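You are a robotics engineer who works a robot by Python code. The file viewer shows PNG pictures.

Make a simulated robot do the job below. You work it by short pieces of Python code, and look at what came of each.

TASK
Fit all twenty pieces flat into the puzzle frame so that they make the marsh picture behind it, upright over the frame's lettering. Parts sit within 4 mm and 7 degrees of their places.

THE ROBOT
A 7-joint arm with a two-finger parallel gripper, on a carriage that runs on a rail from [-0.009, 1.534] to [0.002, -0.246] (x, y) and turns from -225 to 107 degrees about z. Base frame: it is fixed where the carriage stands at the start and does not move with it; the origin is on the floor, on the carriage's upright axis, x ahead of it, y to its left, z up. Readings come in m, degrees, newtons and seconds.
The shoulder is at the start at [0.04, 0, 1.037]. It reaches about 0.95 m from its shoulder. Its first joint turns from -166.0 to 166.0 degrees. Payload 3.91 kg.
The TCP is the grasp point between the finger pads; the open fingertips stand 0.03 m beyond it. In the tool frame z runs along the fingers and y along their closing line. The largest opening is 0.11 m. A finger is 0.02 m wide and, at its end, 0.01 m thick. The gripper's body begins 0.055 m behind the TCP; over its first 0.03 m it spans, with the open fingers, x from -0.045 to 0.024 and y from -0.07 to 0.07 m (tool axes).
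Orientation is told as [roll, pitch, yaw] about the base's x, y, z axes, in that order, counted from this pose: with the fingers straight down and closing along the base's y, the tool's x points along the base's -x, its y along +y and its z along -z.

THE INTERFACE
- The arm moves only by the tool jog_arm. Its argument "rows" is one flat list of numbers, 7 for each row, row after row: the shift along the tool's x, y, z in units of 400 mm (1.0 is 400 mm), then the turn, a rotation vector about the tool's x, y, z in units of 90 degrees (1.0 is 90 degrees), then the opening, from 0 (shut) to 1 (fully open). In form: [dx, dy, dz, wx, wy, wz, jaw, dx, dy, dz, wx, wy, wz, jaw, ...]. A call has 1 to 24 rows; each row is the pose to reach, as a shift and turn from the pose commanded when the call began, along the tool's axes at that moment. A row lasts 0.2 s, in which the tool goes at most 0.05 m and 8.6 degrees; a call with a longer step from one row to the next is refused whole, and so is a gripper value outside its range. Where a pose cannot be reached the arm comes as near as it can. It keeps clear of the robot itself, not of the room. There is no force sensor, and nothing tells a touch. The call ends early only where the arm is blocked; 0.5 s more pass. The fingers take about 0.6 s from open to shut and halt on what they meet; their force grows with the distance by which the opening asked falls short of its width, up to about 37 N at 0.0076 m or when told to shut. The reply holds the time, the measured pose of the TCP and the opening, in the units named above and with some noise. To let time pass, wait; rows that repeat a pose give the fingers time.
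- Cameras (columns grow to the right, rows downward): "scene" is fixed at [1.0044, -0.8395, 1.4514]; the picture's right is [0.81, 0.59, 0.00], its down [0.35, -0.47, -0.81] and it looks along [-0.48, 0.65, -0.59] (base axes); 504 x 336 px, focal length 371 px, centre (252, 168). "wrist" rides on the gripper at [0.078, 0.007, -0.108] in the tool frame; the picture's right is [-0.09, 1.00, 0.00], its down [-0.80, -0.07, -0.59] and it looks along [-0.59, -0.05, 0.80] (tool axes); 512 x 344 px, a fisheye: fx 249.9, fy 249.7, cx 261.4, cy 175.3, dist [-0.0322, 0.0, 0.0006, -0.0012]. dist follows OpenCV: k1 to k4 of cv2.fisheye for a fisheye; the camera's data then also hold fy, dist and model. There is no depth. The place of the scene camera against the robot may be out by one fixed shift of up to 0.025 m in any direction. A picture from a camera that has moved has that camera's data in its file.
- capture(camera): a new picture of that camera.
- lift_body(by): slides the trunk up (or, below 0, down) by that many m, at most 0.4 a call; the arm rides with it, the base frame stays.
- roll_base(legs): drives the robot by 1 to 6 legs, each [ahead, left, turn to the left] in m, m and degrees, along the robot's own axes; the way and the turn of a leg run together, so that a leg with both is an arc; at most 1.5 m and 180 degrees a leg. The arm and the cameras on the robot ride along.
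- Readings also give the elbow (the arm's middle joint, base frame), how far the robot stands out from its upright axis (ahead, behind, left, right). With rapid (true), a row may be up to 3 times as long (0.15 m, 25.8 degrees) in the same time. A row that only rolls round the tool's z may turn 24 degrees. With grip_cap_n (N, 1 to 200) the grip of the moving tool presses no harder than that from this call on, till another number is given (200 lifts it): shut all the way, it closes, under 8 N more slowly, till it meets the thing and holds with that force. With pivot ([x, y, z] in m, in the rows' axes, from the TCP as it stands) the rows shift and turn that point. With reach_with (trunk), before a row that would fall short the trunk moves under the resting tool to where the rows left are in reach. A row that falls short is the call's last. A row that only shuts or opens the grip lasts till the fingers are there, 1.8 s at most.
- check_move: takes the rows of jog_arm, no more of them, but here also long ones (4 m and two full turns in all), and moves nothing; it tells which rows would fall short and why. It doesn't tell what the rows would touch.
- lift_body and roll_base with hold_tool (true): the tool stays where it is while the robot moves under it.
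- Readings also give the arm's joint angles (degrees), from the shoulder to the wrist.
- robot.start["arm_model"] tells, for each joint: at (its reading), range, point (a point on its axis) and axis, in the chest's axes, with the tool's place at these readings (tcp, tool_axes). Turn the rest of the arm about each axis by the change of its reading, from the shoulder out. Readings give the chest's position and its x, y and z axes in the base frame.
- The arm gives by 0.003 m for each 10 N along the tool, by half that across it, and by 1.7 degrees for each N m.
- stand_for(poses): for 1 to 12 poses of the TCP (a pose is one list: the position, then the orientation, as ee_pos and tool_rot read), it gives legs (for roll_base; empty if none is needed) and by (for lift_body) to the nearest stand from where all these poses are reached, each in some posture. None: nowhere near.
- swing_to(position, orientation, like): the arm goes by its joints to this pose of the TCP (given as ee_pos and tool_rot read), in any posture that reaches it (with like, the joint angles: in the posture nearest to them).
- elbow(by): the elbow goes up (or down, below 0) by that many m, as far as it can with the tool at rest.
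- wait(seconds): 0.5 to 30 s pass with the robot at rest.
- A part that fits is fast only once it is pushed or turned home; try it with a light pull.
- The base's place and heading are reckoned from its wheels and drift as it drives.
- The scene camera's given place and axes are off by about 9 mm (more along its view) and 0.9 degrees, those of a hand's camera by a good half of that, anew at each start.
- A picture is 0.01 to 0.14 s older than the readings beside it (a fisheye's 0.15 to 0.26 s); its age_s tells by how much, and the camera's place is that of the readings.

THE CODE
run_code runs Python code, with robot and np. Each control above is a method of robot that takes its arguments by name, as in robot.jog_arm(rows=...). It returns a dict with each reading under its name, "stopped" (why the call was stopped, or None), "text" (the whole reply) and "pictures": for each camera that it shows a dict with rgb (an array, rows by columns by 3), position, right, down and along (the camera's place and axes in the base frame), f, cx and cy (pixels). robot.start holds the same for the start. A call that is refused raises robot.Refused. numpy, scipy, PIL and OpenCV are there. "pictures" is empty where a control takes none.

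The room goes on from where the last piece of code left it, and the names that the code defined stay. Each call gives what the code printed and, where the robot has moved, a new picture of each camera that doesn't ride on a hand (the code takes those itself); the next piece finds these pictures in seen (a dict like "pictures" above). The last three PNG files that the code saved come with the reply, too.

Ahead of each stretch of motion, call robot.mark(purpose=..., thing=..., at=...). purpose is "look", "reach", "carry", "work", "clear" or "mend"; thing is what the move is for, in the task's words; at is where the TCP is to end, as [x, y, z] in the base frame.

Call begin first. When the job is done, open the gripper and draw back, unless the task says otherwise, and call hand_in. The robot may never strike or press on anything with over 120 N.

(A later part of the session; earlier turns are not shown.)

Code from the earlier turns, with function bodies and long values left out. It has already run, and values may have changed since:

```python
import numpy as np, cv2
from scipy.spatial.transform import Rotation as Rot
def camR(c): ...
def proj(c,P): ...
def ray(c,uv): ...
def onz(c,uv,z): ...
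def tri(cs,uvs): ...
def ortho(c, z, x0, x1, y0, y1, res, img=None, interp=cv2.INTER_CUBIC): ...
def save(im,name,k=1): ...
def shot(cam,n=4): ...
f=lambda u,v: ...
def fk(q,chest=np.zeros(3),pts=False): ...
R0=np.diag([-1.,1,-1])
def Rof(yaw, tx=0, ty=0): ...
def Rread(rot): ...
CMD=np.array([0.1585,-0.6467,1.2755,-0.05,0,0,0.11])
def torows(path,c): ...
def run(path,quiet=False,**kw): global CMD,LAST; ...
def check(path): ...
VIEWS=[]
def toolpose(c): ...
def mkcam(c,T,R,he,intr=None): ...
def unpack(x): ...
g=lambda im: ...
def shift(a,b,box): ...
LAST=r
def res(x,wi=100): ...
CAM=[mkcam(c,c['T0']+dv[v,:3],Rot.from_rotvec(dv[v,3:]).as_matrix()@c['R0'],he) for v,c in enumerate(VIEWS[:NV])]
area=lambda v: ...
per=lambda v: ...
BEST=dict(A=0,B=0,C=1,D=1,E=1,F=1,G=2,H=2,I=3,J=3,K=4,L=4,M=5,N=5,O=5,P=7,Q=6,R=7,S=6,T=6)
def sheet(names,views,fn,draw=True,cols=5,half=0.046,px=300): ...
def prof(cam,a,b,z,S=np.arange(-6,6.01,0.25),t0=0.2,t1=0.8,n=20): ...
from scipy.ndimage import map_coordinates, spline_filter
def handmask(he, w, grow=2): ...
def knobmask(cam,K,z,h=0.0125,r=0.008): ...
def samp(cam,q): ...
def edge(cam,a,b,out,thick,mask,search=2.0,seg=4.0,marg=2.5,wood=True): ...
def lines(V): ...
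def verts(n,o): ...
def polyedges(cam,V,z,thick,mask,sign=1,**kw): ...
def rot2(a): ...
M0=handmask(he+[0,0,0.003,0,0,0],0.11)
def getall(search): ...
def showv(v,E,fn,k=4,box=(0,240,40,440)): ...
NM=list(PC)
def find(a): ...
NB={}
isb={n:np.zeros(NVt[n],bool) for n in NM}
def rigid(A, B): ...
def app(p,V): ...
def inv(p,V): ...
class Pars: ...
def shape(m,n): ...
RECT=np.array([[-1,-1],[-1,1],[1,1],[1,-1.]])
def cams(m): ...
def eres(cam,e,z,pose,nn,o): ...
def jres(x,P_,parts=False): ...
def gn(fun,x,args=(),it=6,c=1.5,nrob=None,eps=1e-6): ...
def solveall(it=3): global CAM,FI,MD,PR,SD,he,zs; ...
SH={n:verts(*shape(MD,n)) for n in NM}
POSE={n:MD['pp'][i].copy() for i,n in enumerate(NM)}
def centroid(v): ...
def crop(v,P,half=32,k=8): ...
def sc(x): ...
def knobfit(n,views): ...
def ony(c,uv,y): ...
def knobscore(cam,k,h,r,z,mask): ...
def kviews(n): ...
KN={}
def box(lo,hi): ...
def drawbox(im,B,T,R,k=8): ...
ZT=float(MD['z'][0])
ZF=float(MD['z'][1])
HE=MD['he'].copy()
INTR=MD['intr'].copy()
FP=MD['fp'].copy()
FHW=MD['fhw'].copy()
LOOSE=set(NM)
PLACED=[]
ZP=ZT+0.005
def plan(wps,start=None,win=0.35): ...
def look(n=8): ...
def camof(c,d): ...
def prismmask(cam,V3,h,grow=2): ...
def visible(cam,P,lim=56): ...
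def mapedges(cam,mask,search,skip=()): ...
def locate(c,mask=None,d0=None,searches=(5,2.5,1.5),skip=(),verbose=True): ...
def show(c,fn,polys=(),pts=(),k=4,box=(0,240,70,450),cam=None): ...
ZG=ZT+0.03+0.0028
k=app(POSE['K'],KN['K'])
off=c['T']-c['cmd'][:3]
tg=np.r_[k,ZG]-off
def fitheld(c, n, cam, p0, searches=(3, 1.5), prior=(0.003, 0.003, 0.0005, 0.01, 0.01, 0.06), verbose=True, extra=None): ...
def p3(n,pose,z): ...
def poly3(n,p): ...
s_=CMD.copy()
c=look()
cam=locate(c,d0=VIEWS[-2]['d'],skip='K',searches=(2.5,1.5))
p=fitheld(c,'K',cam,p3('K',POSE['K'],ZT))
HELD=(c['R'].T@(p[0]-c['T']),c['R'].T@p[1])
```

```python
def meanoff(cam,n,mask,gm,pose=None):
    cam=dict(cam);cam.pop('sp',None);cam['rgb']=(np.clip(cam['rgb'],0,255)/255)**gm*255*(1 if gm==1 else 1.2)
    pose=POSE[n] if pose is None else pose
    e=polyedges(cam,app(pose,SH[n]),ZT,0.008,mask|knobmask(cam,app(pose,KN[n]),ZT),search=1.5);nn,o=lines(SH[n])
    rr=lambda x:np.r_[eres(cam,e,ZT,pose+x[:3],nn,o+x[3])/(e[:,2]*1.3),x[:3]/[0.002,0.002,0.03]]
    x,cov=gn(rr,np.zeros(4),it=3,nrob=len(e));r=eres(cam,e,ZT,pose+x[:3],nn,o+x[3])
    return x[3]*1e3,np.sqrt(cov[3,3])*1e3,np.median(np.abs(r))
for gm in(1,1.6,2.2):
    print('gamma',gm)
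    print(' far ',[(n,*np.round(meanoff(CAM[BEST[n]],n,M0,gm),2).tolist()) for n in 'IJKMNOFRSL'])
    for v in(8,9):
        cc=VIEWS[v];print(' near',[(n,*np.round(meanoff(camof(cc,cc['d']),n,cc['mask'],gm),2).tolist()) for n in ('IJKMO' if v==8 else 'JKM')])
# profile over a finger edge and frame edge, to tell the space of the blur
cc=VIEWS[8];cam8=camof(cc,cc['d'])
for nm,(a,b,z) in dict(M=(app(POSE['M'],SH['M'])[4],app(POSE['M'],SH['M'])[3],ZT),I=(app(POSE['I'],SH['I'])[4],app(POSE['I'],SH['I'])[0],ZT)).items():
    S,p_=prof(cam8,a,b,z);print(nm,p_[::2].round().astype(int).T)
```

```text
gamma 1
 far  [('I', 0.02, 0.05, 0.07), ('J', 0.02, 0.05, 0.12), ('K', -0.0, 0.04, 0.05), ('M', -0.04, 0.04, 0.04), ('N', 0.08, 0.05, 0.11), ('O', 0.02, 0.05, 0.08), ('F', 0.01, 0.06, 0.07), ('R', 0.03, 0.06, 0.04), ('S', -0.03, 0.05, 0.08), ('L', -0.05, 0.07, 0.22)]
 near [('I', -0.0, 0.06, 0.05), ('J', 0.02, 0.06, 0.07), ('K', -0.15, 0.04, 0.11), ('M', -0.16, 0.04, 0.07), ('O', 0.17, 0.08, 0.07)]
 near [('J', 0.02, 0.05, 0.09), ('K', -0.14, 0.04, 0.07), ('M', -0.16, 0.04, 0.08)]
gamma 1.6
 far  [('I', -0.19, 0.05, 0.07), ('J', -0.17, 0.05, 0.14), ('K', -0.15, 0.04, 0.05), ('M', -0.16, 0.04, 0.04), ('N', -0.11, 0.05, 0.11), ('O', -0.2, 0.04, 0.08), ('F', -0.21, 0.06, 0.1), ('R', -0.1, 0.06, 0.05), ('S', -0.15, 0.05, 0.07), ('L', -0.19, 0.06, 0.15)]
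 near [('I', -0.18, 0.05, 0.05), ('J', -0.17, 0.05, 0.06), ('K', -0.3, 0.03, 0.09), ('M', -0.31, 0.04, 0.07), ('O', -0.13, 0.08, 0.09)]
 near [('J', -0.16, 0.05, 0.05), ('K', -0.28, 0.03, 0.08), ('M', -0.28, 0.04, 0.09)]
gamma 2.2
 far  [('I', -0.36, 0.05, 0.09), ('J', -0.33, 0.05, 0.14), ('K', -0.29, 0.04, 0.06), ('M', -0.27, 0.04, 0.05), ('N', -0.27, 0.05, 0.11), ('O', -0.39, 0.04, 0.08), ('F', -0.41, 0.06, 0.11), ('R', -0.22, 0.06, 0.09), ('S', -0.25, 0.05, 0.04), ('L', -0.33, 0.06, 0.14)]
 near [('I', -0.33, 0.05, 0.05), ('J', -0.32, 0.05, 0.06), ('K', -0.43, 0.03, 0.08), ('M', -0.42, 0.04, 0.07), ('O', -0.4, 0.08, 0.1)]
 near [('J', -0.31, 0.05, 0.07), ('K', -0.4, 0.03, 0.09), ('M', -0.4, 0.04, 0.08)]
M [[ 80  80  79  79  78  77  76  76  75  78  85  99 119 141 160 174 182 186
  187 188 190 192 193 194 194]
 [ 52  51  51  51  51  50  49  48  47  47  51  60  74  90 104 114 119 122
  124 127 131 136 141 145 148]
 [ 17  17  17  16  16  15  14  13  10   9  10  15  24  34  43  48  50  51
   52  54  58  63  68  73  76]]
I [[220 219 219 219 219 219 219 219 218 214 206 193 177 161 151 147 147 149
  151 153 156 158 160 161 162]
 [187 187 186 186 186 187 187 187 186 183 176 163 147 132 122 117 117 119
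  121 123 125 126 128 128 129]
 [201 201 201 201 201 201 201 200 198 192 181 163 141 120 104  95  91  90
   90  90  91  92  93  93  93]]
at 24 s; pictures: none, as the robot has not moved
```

```python
def fitheld(c,n,cam,p0,searches=(3,1.5),prior=(0.003,0.003,0.0001,0.002,0.002,0.06,0.0003),verbose=True,extra=None):
    t0,R0_=p0;x=np.zeros(7);V=np.c_[SH[n]-KN[n],np.zeros(len(SH[n]))];nn,o=lines(V[:,:2]);hm=handmask(HE,c['w'],1)
    get=lambda x:(t0+x[:3],Rot.from_rotvec(x[3:6]).as_matrix()@R0_)
    def lc(x):
        t,R=get(x);d=dict(cam);d['position']=R.T@(cam['position']-t)
        for k_ in('right','down','along'):d[k_]=R.T@cam[k_]
        return d
    for s_ in searches:
        l=lc(x);e=polyedges(l,V[:,:2],0.,0.008,hm|knobmask(l,[0,0],0.,r=0.007),search=s_,seg=3.0)
        if extra is not None:e=e[extra(e)]
        rr=lambda x:np.r_[eres(lc(x),e,0.,np.zeros(3),nn,o-x[6]-0.00008)/(e[:,2]*1.3),x/np.array(prior)]
        x,cov=gn(rr,x,it=3,nrob=len(e))
    if verbose:print(' piece',n,np.bincount(e[:,4].astype(int),minlength=len(V)),'dx mm',(x[:3]*1e3).round(2),np.degrees(x[3:6]).round(2),'inset',round(x[6]*1e3+.08,2),'sd',(np.sqrt(np.diag(cov))[:3]*1e3).round(2),np.degrees(np.sqrt(np.diag(cov))[5]).round(2),'med',np.median(np.abs(rr(x)[:len(e)])).round(2))
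    c['eh']=e
    return get(x)
def tostate(T,R,yaw0,w):
    z=-R[:,2];ax=np.cross([0,0,1.],z);ang=np.arcsin(min(1,np.linalg.norm(ax)));rv=ax/max(np.linalg.norm(ax),1e-12)*ang
    M=Rot.from_rotvec(-rv).as_matrix()@R@R0.T;yaw=np.degrees(np.arctan2(M[1,0],M[0,0]));yaw+=360*np.round((yaw0-yaw)/360)
    return np.r_[T,yaw,np.degrees(rv[:2]),w]
def offs(c): return c['T']-c['cmd'][:3],c['R']@Rof(*c['cmd'][3:6]).T
def cmdfor(p,off,yaw0,w=0,held=None):
    held=held or HELD;R=p[1]@held[1].T;T=p[0]-R@held[0]
    return tostate(T-off[0],off[1].T@R,yaw0,w)
def slot(n,d=(0,0),z=None,dth=0):
    t,R=p3(n,FP,ZP if z is None else z);return t+np.r_[rot2(FP[2])@np.array(d,float),0],Rot.from_euler('z',dth,degrees=True).as_matrix()@R
def held_now(c): return c['T']+c['R']@HELD[0],c['R']@HELD[1]
def relslot(n,p):
    t,R=slot(n);rv=np.degrees(Rot.from_matrix(p[1]@R.T).as_rotvec());return np.r_[(p[0]-t)[:2]@rot2(FP[2])*1e3,(p[0][2]-ZP)*1e3,rv].round(2)
def look_held(n,d0=None,refit=True,searches=(6,3,1.5)):
    global HELD
    c=look();cam=camof(c,np.zeros(6));m=handmask(HE,c['w'])|prismmask(cam,poly3(n,(c['T0']+c['R0']@HELD[0],c['R0']@HELD[1])),0.008,2)
    cam=locate(c,m,d0=d0,skip=n,searches=searches);p=held_now(c)
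    print(' by grip :',relslot(n,p))
    if refit: q=fitheld(c,n,cam,p,prior=(0.001,0.001,0.0002,0.004,0.004,0.02,0.0002));print(' by sight:',relslot(n,q));c['q']=q
    c['p']=p
    return c,cam
p=fitheld(c,'K',cam,p3('K',POSE['K'],ZT));HELD=(c['R'].T@(p[0]-c['T']),c['R'].T@p[1]);print(HELD[0]);LOOSE.discard('K')
OFF=offs(c);g_=cmdfor(slot('K',(0.003,0.003),ZF+0.013),OFF,-29)
up=CMD.copy();up[2]+=0.04;ov=g_.copy();ov[2]=up[2]
run(plan([(up,0.12),(ov,0.2),(g_,0.08)],win=0.25))
c,cam=look_held('K',d0=VIEWS[-1]['d']);show(c,'a.png',pts=[*c['E'].values(),c['eh']])
```

```text
piece K [15 19  4 14] dx mm [-0.1  -0.47 -0.  ] [ 0.   -0.04  0.43] inset 0.14 sd [0.08 0.05 0.1 ] 0.12 med 0.31
[-0.00107947 -0.00018396  0.03206363]
t 26.4 cmd [0.624, -0.3254, 0.9062, -29.3111, -0.0802, 0.1232, 0.0] err mm [ 1.4 -0.6  0.1] deg [-0.09 -0.03 -0.19] grip 0.0108 q [18.8, 51.8, 15.6, 86.3, -18.0, 44.6, 33.4] elbow [0.3479, -0.3321, 1.3419] chest z 1.1368
view 11 {'H': 42, 'D': 17, 'F': 25, 'J': 13, 'E': 28, 'FI': 32} d mm [0.44 4.59 0.76] [-0.14  0.22  0.02] sd [0.05 0.07 0.11] med 0.64 true-cmd [2.13 2.86 0.68]
 by grip : [ 4.49  3.24 13.19 -0.18  0.5  -0.02]
 piece K [15 20  4 14] dx mm [-0.1  -0.1  -0.05] [-0.09 -0.08  0.22] inset 0.3 sd [0.1  0.09 0.19] 0.13 med 0.31
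 by sight: [ 4.39  3.14 13.14 -0.27  0.42  0.2 ]
at 26 s; pictures: scene, a.png
```

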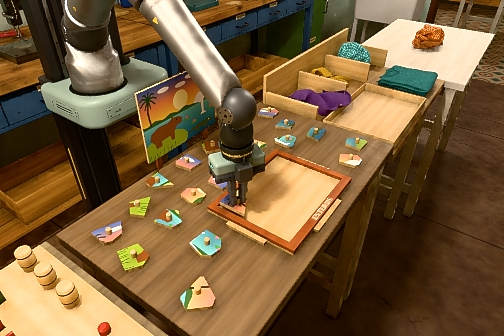

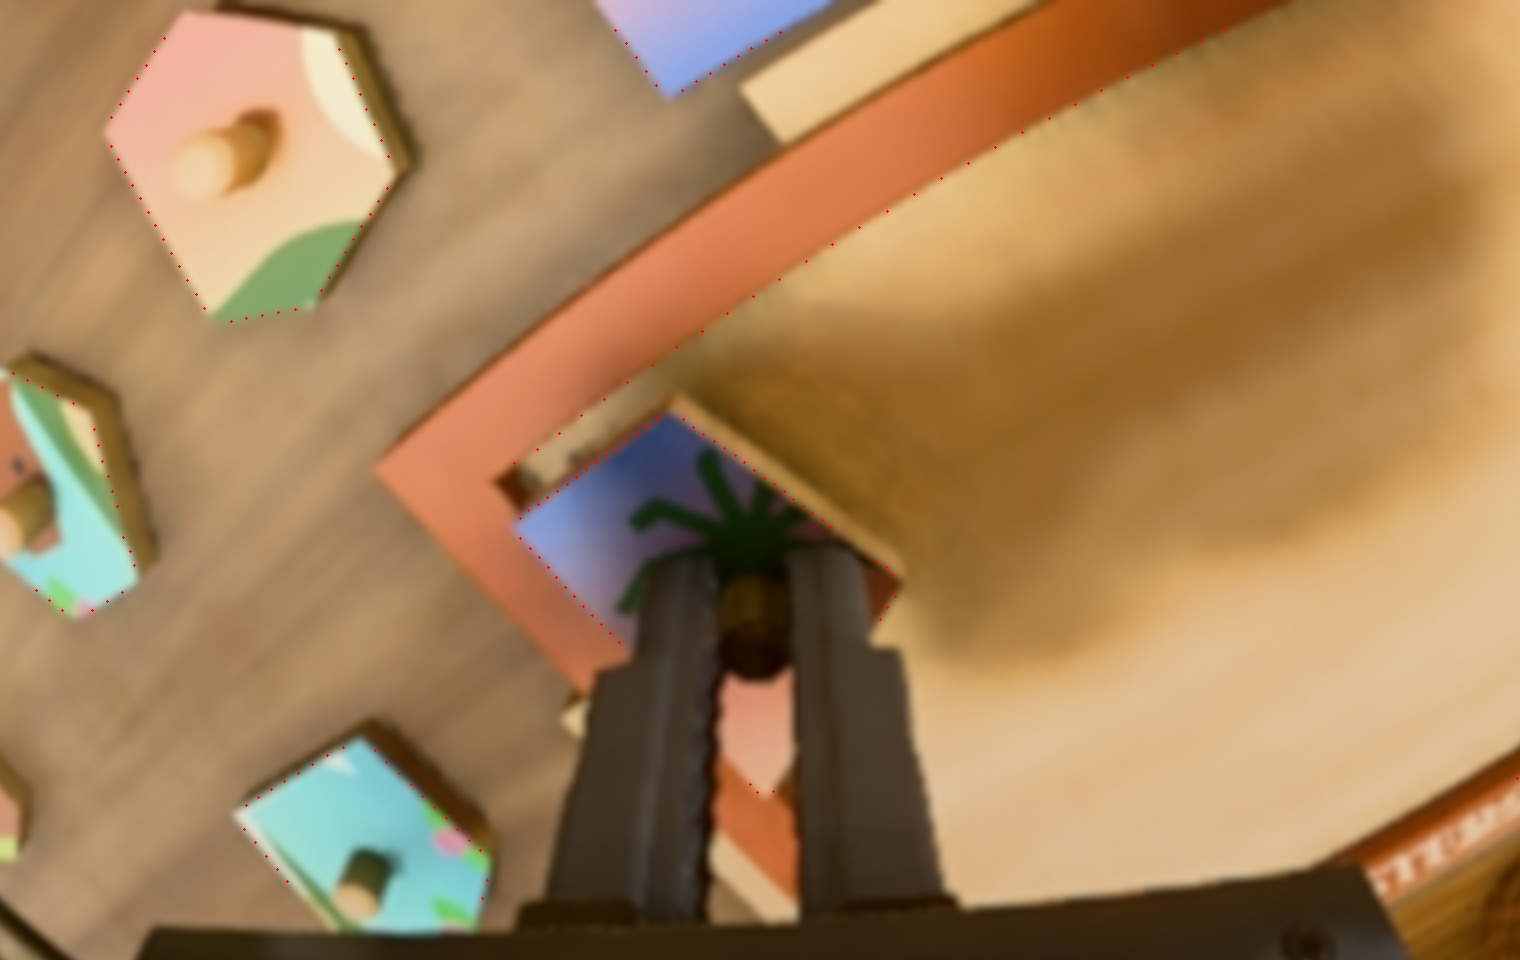

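```python
ZP=ZT+0.0058;OFF=offs(c)
a_=cmdfor(slot('K',(0.0028,0.0028),ZP+0.0005),OFF,-29);b_=cmdfor(slot('K',(-0.001,-0.001),ZP+0.0003),OFF,-29)
run(plan([(a_,0.04),(a_,0.0001),(b_,0.015)],win=0.12))
c,cam=look_held('K',d0=VIEWS[-1]['d'],searches=(3,1.5));show(c,'a.png',pts=[*c['E'].values(),c['eh']],k=7,box=(60,230,140,350))
```

```text
t 27.8 cmd [0.6182, -0.3297, 0.8941, -29.2944, 0.101, -0.379, 0.0] err mm [ 1.5 -1.   1.4] deg [-0.02  0.11 -0.31] grip 0.0108 q [19.4, 52.2, 15.4, 87.9, -18.0, 42.1, 33.1] elbow [0.3474, -0.3356, 1.3403] chest z 1.1368
view 12 {'H': 49, 'F': 19, 'J': 16, 'E': 31, 'FI': 24} d mm [ 0.79  3.91 -0.01] [-0.13  0.16  0.1 ] sd [0.05 0.07 0.14] med 0.49 true-cmd [2.09 3.07 0.7 ]
 by grip : [-1.04 -0.7   0.32  0.16  0.   -0.02]
 piece K [15 20  1 14] dx mm [ 0.01  0.04 -0.03] [ 0.03 -0.12  0.47] inset 0.31 sd [0.11 0.09 0.2 ] 0.14 med 0.31
 by sight: [-1.03 -0.66  0.29  0.19 -0.12  0.45]
at 28 s; pictures: scene, a.png
```

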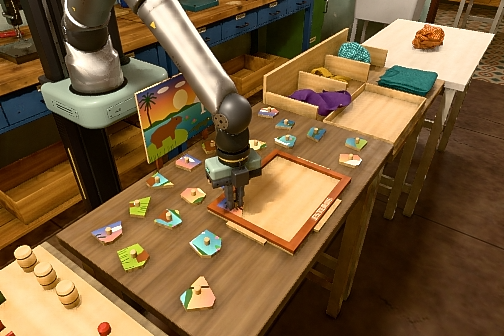

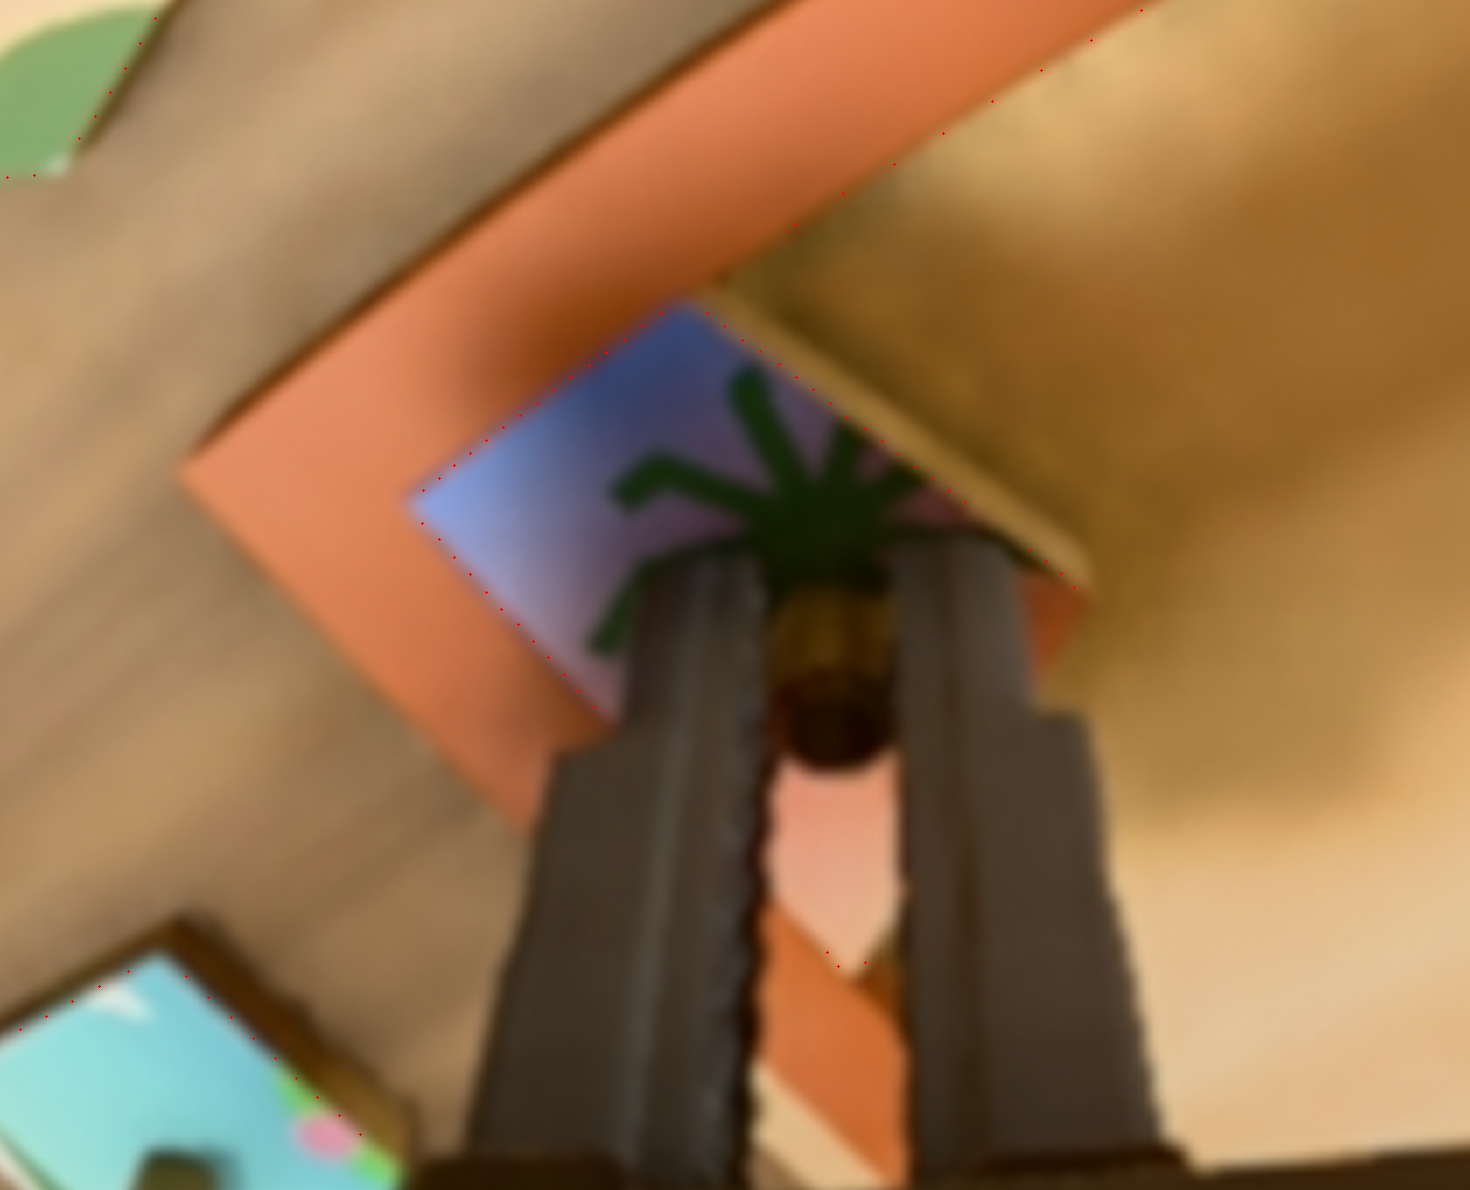

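```python
FOW=FHW+0.018
def frameres(cam,mask,which,search=2.5):
    hw=FHW if which=='in' else FOW;V=app(FP,RECT*hw)
    e=polyedges(cam,V,ZF,0.0073,mask,sign=-1 if which=='in' else 1,search=search,wood=False,seg=5)
    e=e[visible(cam,onz(cam,e[:,:2],ZF),58)];P=onz(cam,e[:,:2],ZF)[:,:2];nn,o=lines(RECT*hw);i=e[:,4].astype(int)
    d=np.sum(inv(FP,P)*nn[i],1)-o[i];tn=np.sum((cam['position'][:2]-P)*(nn[i]@rot2(FP[2]).T),1)/(cam['position'][2]-ZF)
    return {'trbl'[k]:(int((i==k).sum()),round(float(np.median(d[i==k]))*1e3,2),round(float(np.median(tn[i==k])),2)) for k in range(4) if (i==k).sum()>2}
for v in range(1,13):
    if v in(6,10):continue
    cc=VIEWS[v];cm=CAM[v] if v<8 else camof(cc,cc['d']);mk=M0 if v<8 else cc['mask']
    print(v,'in',frameres(cm,mk,'in'),'out',frameres(cm,mk,'out'))
```

```text
1 in {'t': (4, -0.0, 0.24), 'l': (12, 0.14, 0.8)} out {'t': (6, -2.35, 0.17), 'b': (5, 3.11, -1.2), 'l': (13, 2.2, 0.71)}
2 in {'t': (22, 0.1, 0.34), 'b': (17, 0.27, -1.21), 'l': (26, 0.09, 0.3)} out {'t': (24, -2.07, 0.27), 'b': (12, 3.2, -1.3), 'l': (29, -1.98, 0.23)}
3 in {'t': (43, 0.0, 0.39), 'r': (7, -0.03, -1.02), 'b': (32, 0.39, -1.27), 'l': (19, -0.42, -0.16)} out {'t': (46, -2.23, 0.32), 'b': (15, 3.47, -1.36), 'l': (14, -1.06, -0.24)}
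4 in {'t': (27, -0.03, 0.4), 'r': (19, 0.2, -0.56), 'b': (21, 0.2, -1.28)} out {'t': (28, -2.18, 0.32), 'r': (21, -1.53, -0.63), 'b': (13, 3.28, -1.38)}
5 in {'t': (5, -0.07, 0.29), 'r': (29, -0.0, -0.05), 'b': (7, 0.2, -1.16)} out {'t': (3, -2.09, 0.22), 'r': (34, -1.45, -0.13), 'b': (8, 3.22, -1.26)}
7 in {'t': (17, 0.34, -0.1), 'r': (24, -0.09, 0.6), 'b': (10, 0.26, -0.78)} out {'t': (15, -2.31, -0.17), 'r': (19, -1.99, 0.53)}
8 in {'t': (28, -0.11, 0.99)} out {'t': (38, -2.29, 0.88), 'r': (3, -1.8, -0.51)}
9 in {} out {'t': (24, -2.56, 1.06)}
11 in {'t': (34, -0.13, 0.17), 'b': (5, 0.59, -1.45)} out {'t': (10, -1.17, 0.06), 'l': (13, -1.33, -0.62)}
12 in {'t': (29, -0.0, 0.24)} out {'t': (9, -1.02, 0.11), 'l': (8, -1.12, -0.64)}
at 28 s; pictures: none, as the robot has not moved
```

```python
robot.mark(purpose='work',thing='top-left corner piece (palm crown)',at=(CMD[:3]+[-0.0013,-0.0013,0]).tolist())
s_=CMD.copy();s_[:2]-=0.0014
run(plan([(s_,0.015)],win=0.12))
c,cam=look_held('K',d0=VIEWS[-1]['d'],searches=(3,1.5));show(c,'a.png',pts=[*c['E'].values(),c['eh']],k=7,box=(60,230,140,350))
FOW=FHW+0.016
for cc in VIEWS[-3:]:
    cm=camof(cc,cc['d']);print('in',frameres(cm,cc['mask'],'in'),'out',frameres(cm,cc['mask'],'out'))
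```

```text
t 28.4 cmd [0.6168, -0.3311, 0.8941, -29.2944, 0.101, -0.379, 0.0] err mm [2.8 0.3 1.4] deg [ 0.06  0.06 -0.3 ] grip 0.0108 q [19.5, 52.1, 15.4, 88.0, -18.0, 42.0, 33.1] elbow [0.3482, -0.3382, 1.3406] chest z 1.1368
view 13 {'H': 49, 'F': 19, 'J': 16, 'E': 30, 'FI': 24} d mm [0.49 4.17 0.37] [0.08 0.1  0.05] sd [0.05 0.07 0.14] med 0.4 true-cmd [3.02 4.19 1.35]
 by grip : [-1.45 -0.85  0.97  0.4  -0.13 -0.12]
 piece K [15 20  1 14] dx mm [ 0.05 -0.01 -0.02] [ 0.03 -0.14  0.14] inset 0.31 sd [0.11 0.09 0.2 ] 0.14 med 0.35
 by sight: [-1.39 -0.86  0.95  0.43 -0.27  0.02]
in {'t': (34, -0.13, 0.17), 'b': (5, 0.59, -1.45)} out {'t': (29, -0.49, 0.07), 'l': (12, 0.56, -0.61)}
in {'t': (29, -0.0, 0.24)} out {'t': (31, -0.21, 0.12), 'l': (9, 0.75, -0.64)}
in {'t': (29, 0.04, 0.24)} out {'t': (31, -0.08, 0.13), 'l': (9, 0.96, -0.63)}
at 28 s; pictures: scene, a.png
```

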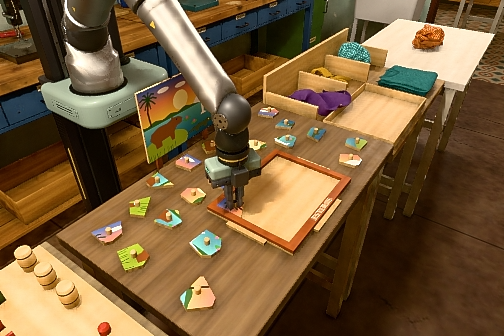

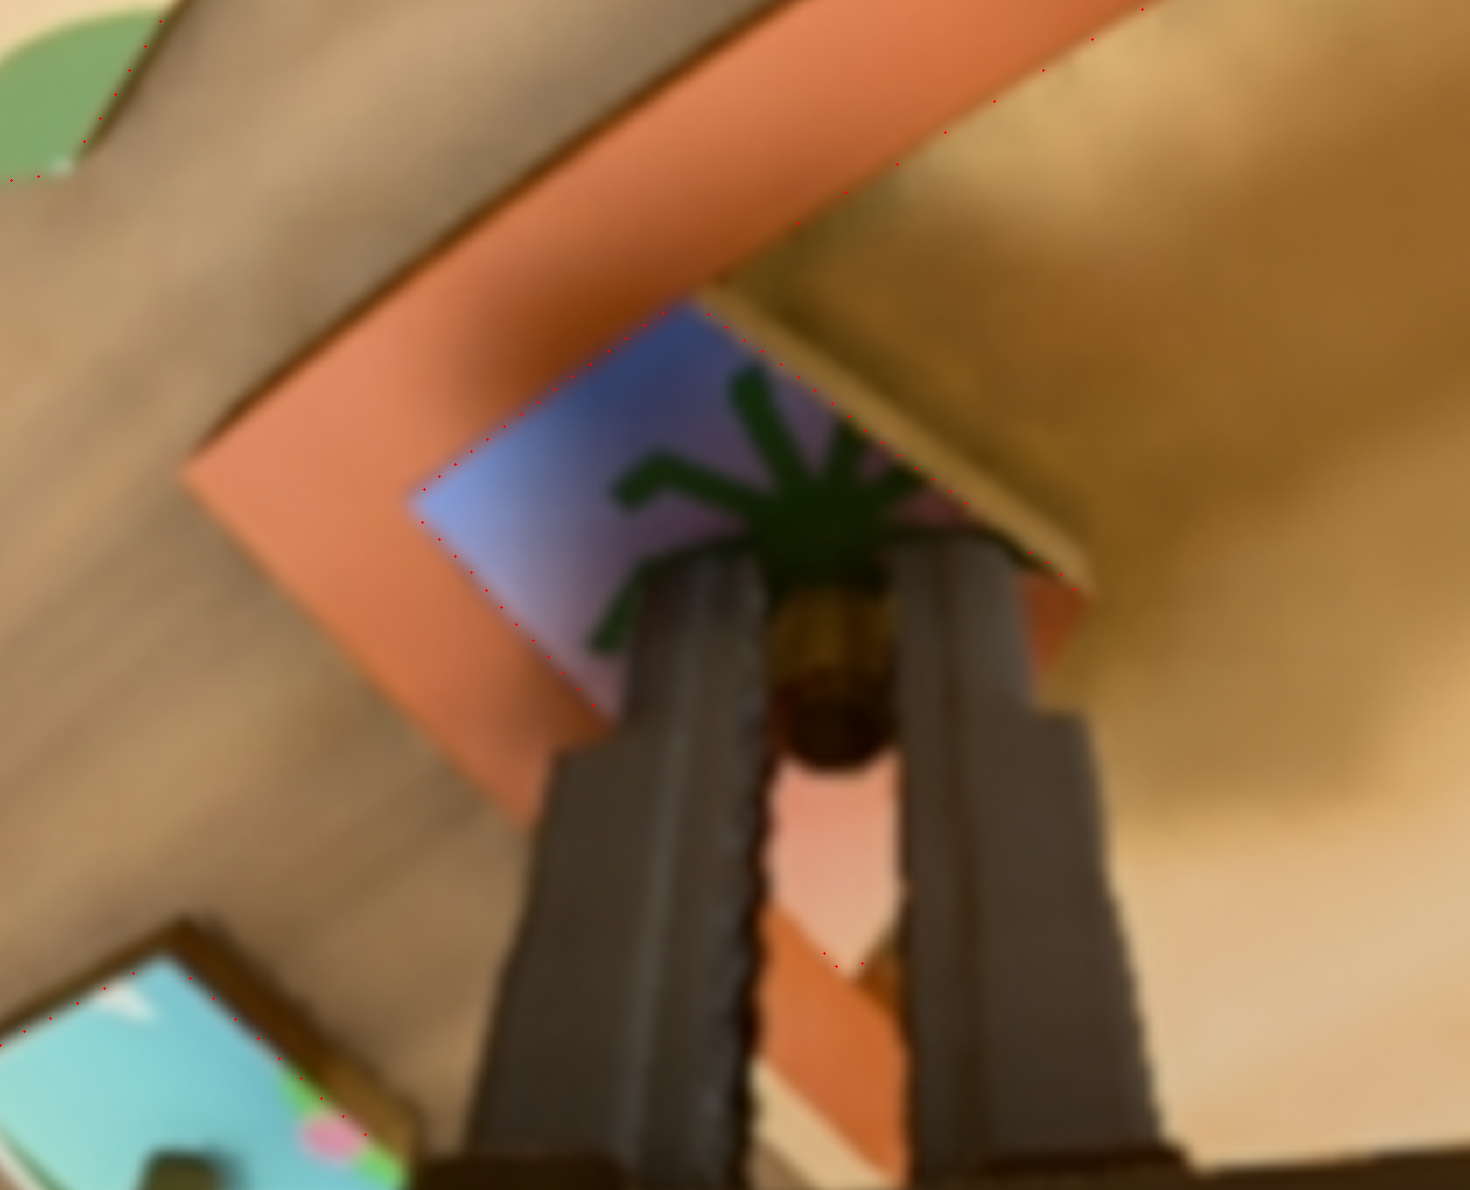

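```python
NAME=dict(K='top-left corner piece (palm crown)',B='bottom-left corner piece (grass, hind leg)',G='left edge piece (capybara rump)',C='left piece (palm trunk)',A='top edge piece (palm tips, cloud)',H='piece left of the sun',L='capybara body piece',D='bottom edge piece (grass, foreleg)',T='top edge piece (cloud over sun)',M='sun piece',E='capybara head piece',Q='bottom edge piece (grass and water)',I='top edge piece (cloud)',P='heron body piece',F='water lily piece',R='bottom edge piece (caiman body)',J='top-right corner piece (heron head)',N='right edge piece (heron breast)',O='right edge piece (heron leg)',S='bottom-right corner piece (caiman head)')
OPEN=0.028
def fitplaced(c,cam,n,mask,searches=(2.5,1.5),verbose=True,others=None,prior=(0.001,0.001,0.02)):
    pose=POSE[n].copy();nn,o=lines(SH[n]);x=np.zeros(3);others=PLACED if others is None else others
    m=mask|knobmask(cam,[app(POSE[a],KN[a]) for a in set(others)|{n}],ZP)
    use=np.array([NB[n,i][0] not in others for i in range(len(nn))])
    for s_ in searches:
        V=app(pose+x,SH[n]);N_=lines(V)[0];E=[]
        for i in np.where(use)[0]:
            r=edge(cam,np.r_[V[i],ZP],np.r_[V[(i+1)%len(V)],ZP],np.r_[N_[i],0],0.001 if isb[n][i] else 0.008,m,search=s_,seg=3.5);E.append(np.c_[r,np.full(len(r),i)])
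        e=np.vstack(E) if E else np.zeros((0,5))
        if len(e)<4:return None
        rr=lambda x:np.r_[eres(cam,e,ZP,pose+x,nn,o-0.00015)/(e[:,2]*1.3),x/np.array(prior)]
        x,cov=gn(rr,x,it=3,nrob=len(e))
    sd=np.sqrt(np.diag(cov));rel=relslot(n,p3(n,pose+x,ZP))
    if verbose:print('  placed',n,np.bincount(e[:,4].astype(int),minlength=len(nn)),'off',rel[[0,1,5]],'was',relslot(n,p3(n,pose,ZP))[[0,1,5]],'sd',(sd*[1e3,1e3,57]).round(2),'med',np.median(np.abs(rr(x)[:len(e)])).round(2))
    c.setdefault('ep',{})[n]=e
    return pose+x
def topose(n,p):
    th=np.arctan2(p[1][1,0],p[1][0,0]);return np.r_[p[0][:2]-rot2(th)@KN[n],th]
def release(n):
    c0=VIEWS[-1];robot.mark(purpose='clear',thing=NAME[n],at=(CMD[:3]+[0,0,0.03]).tolist())
    s_=CMD.copy();s_[6]=OPEN;run([s_],quiet=True)
    POSE[n]=topose(n,c0.get('q',c0['p']));PLACED.append(n)
    c=look();cam=locate(c,d0=c0['d'],searches=(2.5,1.5));q=fitplaced(c,cam,n,c['mask'])
    if q is not None:POSE[n]=q
    return c,cam
def reach(n,yaw,lean=(0,0),via=None,h=0.02):
    k=app(POSE[n],KN[n]);R=Rof(yaw,*lean);T=np.r_[k,ZT+0.0026]-R@[0,0,0.03]
    robot.mark(purpose='reach',thing=NAME[n],at=T.tolist())
    up=CMD.copy();up[2]+=0.035;g_=np.r_[T+[0,0,h]-[0.001,0.002,0.001],yaw,*lean,OPEN];ov=g_.copy();ov[2]+=0.018
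    run(plan([(up,0.12),*(via or []),(ov,0.22),(g_,0.08)],win=0.25))
    c=look();cam=locate(c,searches=(8,4,2,1.5));return c,cam
c,cam=release('K');show(c,'a.png',pts=[*c['E'].values(),c['ep']['K']],k=7,box=(60,230,140,350))
```

```text
view 14 {'H': 51, 'F': 14, 'J': 18, 'E': 31, 'FI': 28} d mm [-0.21  3.43  0.62] [ 0.09  0.14 -0.02] sd [0.06 0.06 0.14] med 0.41 true-cmd [0.46 2.04 1.27]
  placed K [13 12  2 13] off [-1.21 -1.22  0.16] was [-1.39 -0.86  0.02] sd [0.25 0.13 0.11] med 0.38
at 29 s; pictures: scene, a.png
```

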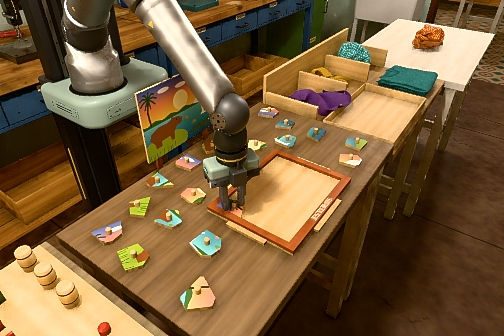

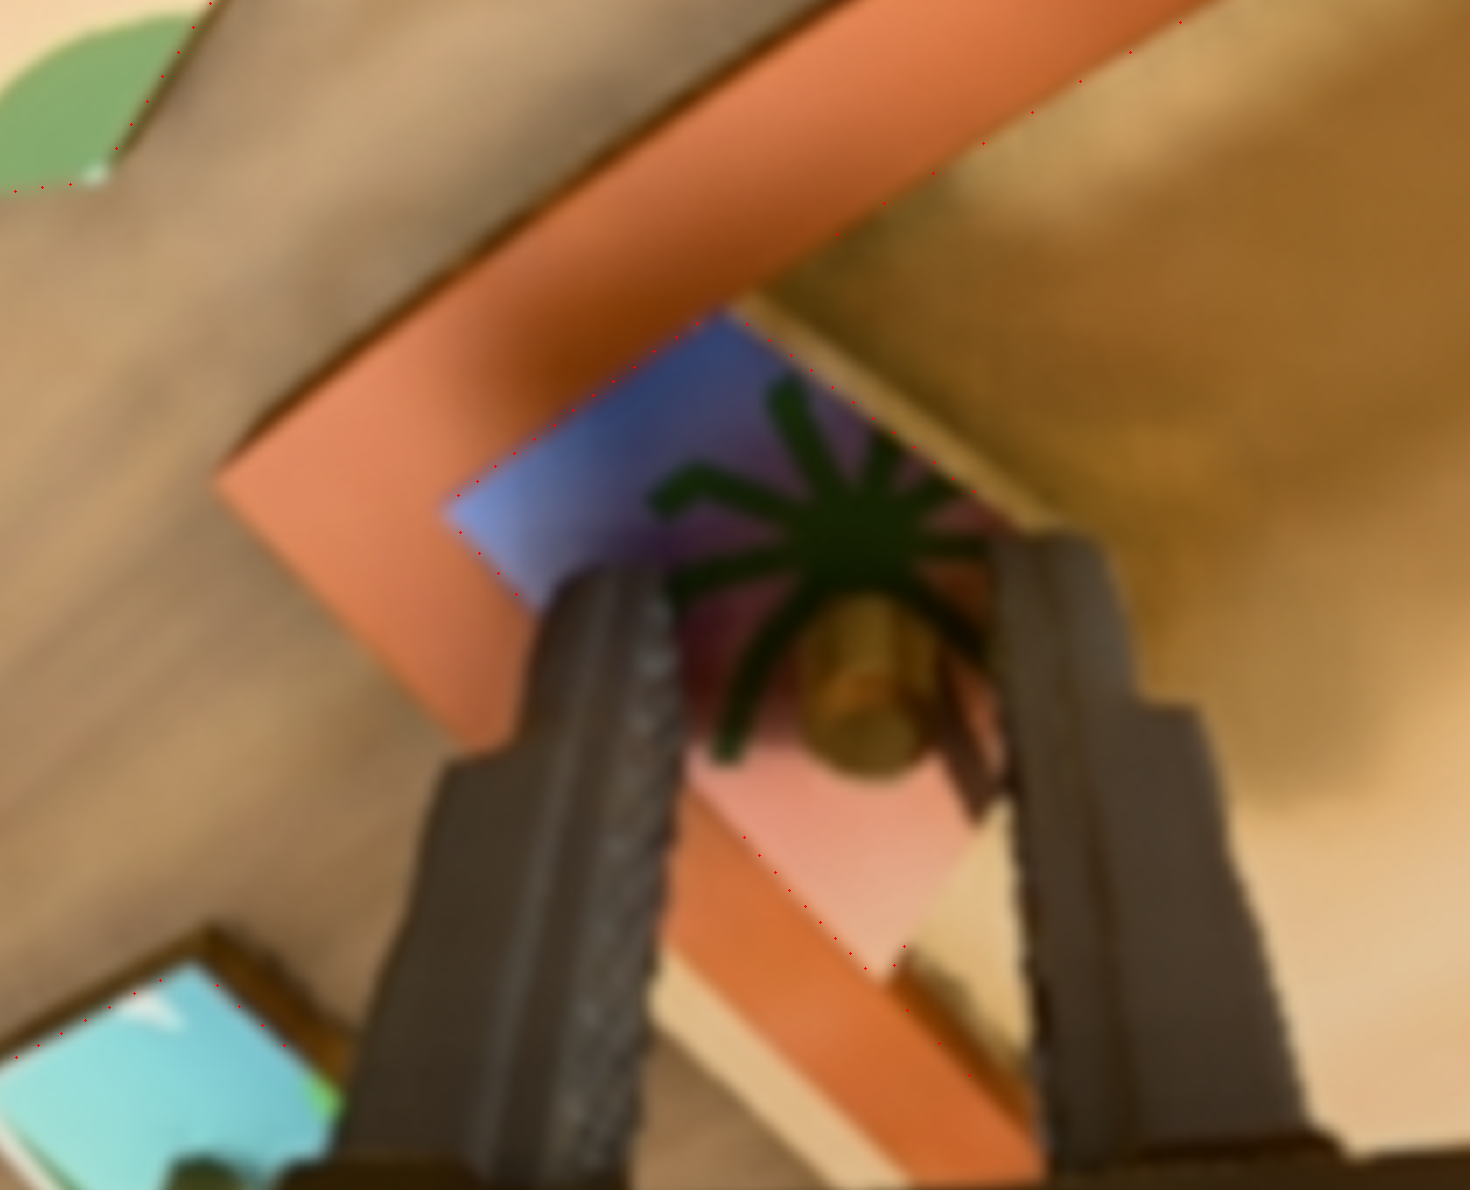

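```python
c,cam=reach('B',-60);show(c,'a.png',pts=c['E'].values())
```

```text
t 31.7 cmd [0.5454, -0.5574, 0.9082, -60.0, 0.0, 0.0, 0.028] err mm [ 2.8 -2.1 -1.1] deg [ 0.14 -0.04  0.2 ] grip 0.0278 q [38.4, 51.9, 9.2, 84.1, -10.1, 44.9, 34.3] elbow [0.299, -0.4324, 1.3432] chest z 1.1361
view 15 {'C': 21, 'F': 46, 'A': 54, 'B': 37} d mm [0.3  3.89 1.76] [-0.36  0.29 -0.02] sd [0.07 0.07 0.07] med 0.4 true-cmd [2.81 1.41 0.8 ]
at 32 s; pictures: scene, a.png
```

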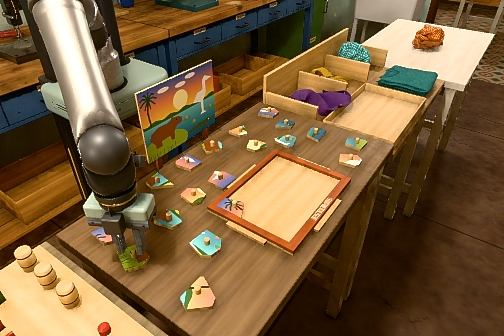

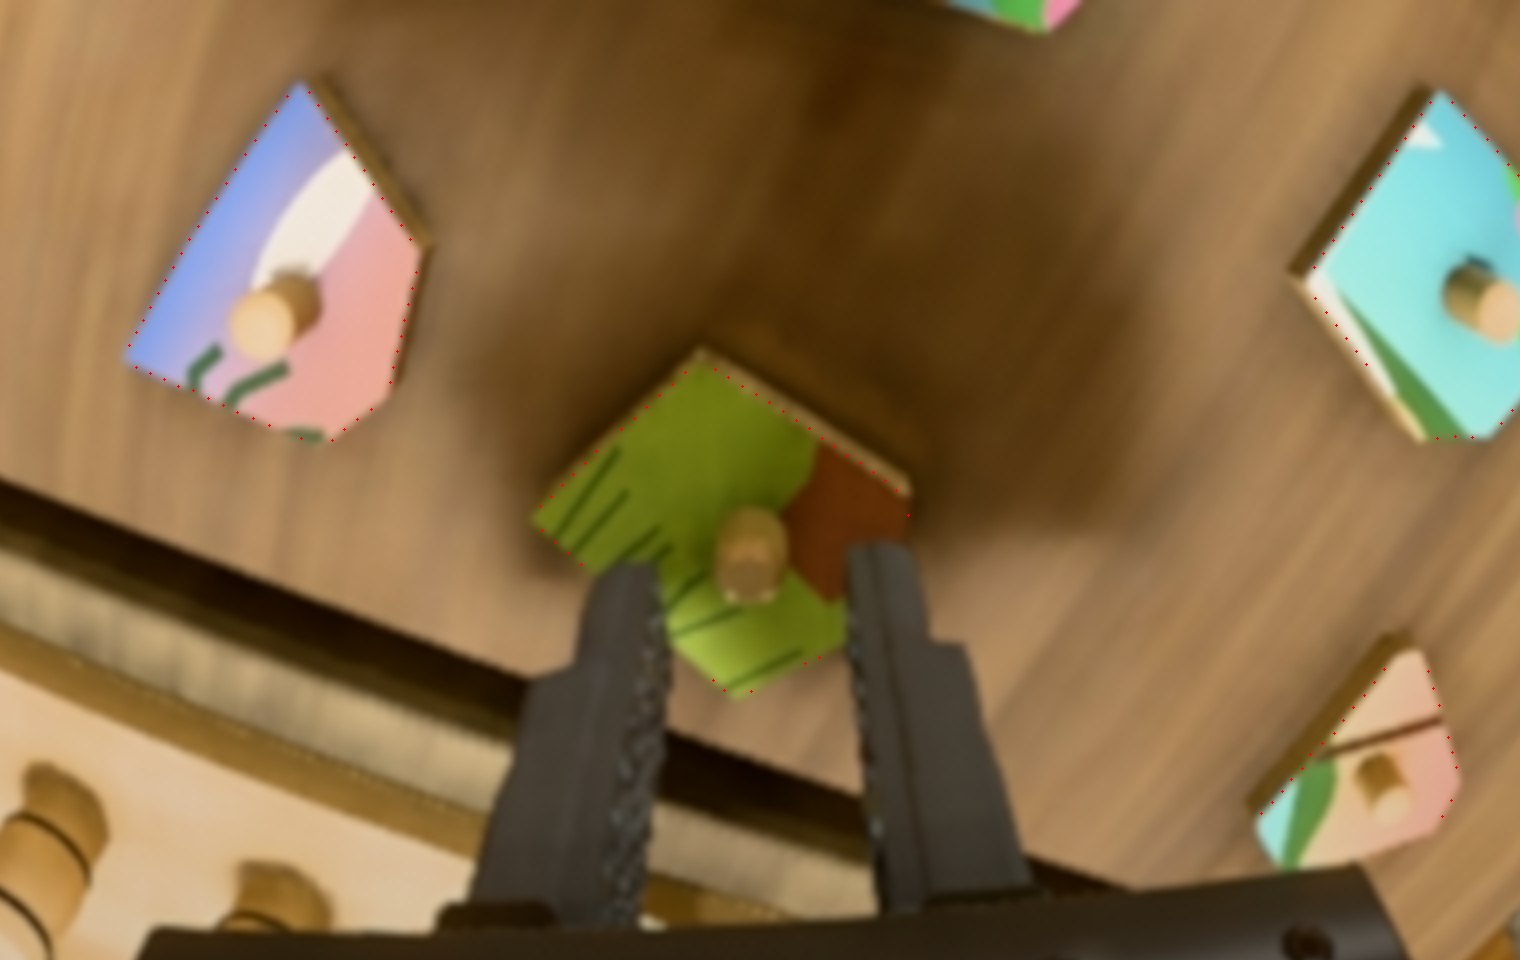

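```python
cc=VIEWS[14];cm=camof(cc,cc['d']);e=cc['ep']['K']
for i in(0,3):print('K edge',i,(inv(FP,onz(cm,e[e[:,4]==i,:2],ZP)[:,:2])*1e3).round(1).tolist())
e=cc['E']['FI']
for i in(0,3):print('rim',i,(inv(FP,onz(cm,e[e[:,4]==i,:2],ZF)[:,:2])*1e3).round(1).tolist())
def fortho(cm,z,x0,x1,y0,y1,rs):
    X,Y=np.meshgrid(np.arange(x0,x1,rs),np.arange(y0,y1,rs),indexing='ij');P=app(FP,np.stack([X,Y],-1))
    return samp(cm,proj(cm,np.concatenate([P,np.full(X.shape+(1,),z)],-1)))
save(np.hstack([fortho(cm,ZF,-0.12,0.02,-0.155,-0.06,0.00014),fortho(camof(VIEWS[11],VIEWS[11]['d']),ZF,-0.12,0.02,-0.155,-0.06,0.00014)]),'a.png')
```

```text
K edge 0 [[-95.8, -128.5], [-95.8, -126.2], [-95.9, -123.9], [-95.9, -121.7], [-95.9, -119.4], [-95.8, -117.2], [-96.0, -114.9], [-96.0, -112.7], [-95.9, -110.4], [-95.9, -108.2], [-96.0, -105.9], [-95.9, -103.7], [-95.9, -101.4]]
K edge 3 [[-29.3, -130.8], [-32.0, -130.8], [-34.6, -130.9], [-37.2, -130.9], [-39.9, -130.9], [-42.5, -131.0], [-45.2, -130.8], [-47.9, -130.8], [-50.5, -130.7], [-84.9, -130.9], [-87.6, -130.8], [-90.2, -130.8], [-92.8, -130.9]]
rim 0 [[-95.5, -87.6], [-95.4, -82.8], [-95.3, -78.1], [-95.2, -73.4], [-95.3, -68.7], [-95.3, -63.9], [-95.3, -59.2], [-95.3, -54.5], [-95.4, -49.7], [-95.3, -45.0], [-95.3, -40.3], [-95.3, -35.6], [-95.3, -30.8], [-95.2, -26.1], [-95.3, -21.4], [-95.3, -16.6], [-95.3, -11.9], [-95.3, -7.2], [-95.3, -2.4], [-95.4, 2.3], [-95.3, 7.0], [-95.3, 11.8], [-95.3, 16.5], [-95.3, 21.2], [-95.3, 25.9]]
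rim 3 [[-8.8, -130.9], [-15.1, -130.8], [-21.3, -130.9]]
at 32 s; pictures: a.png
```

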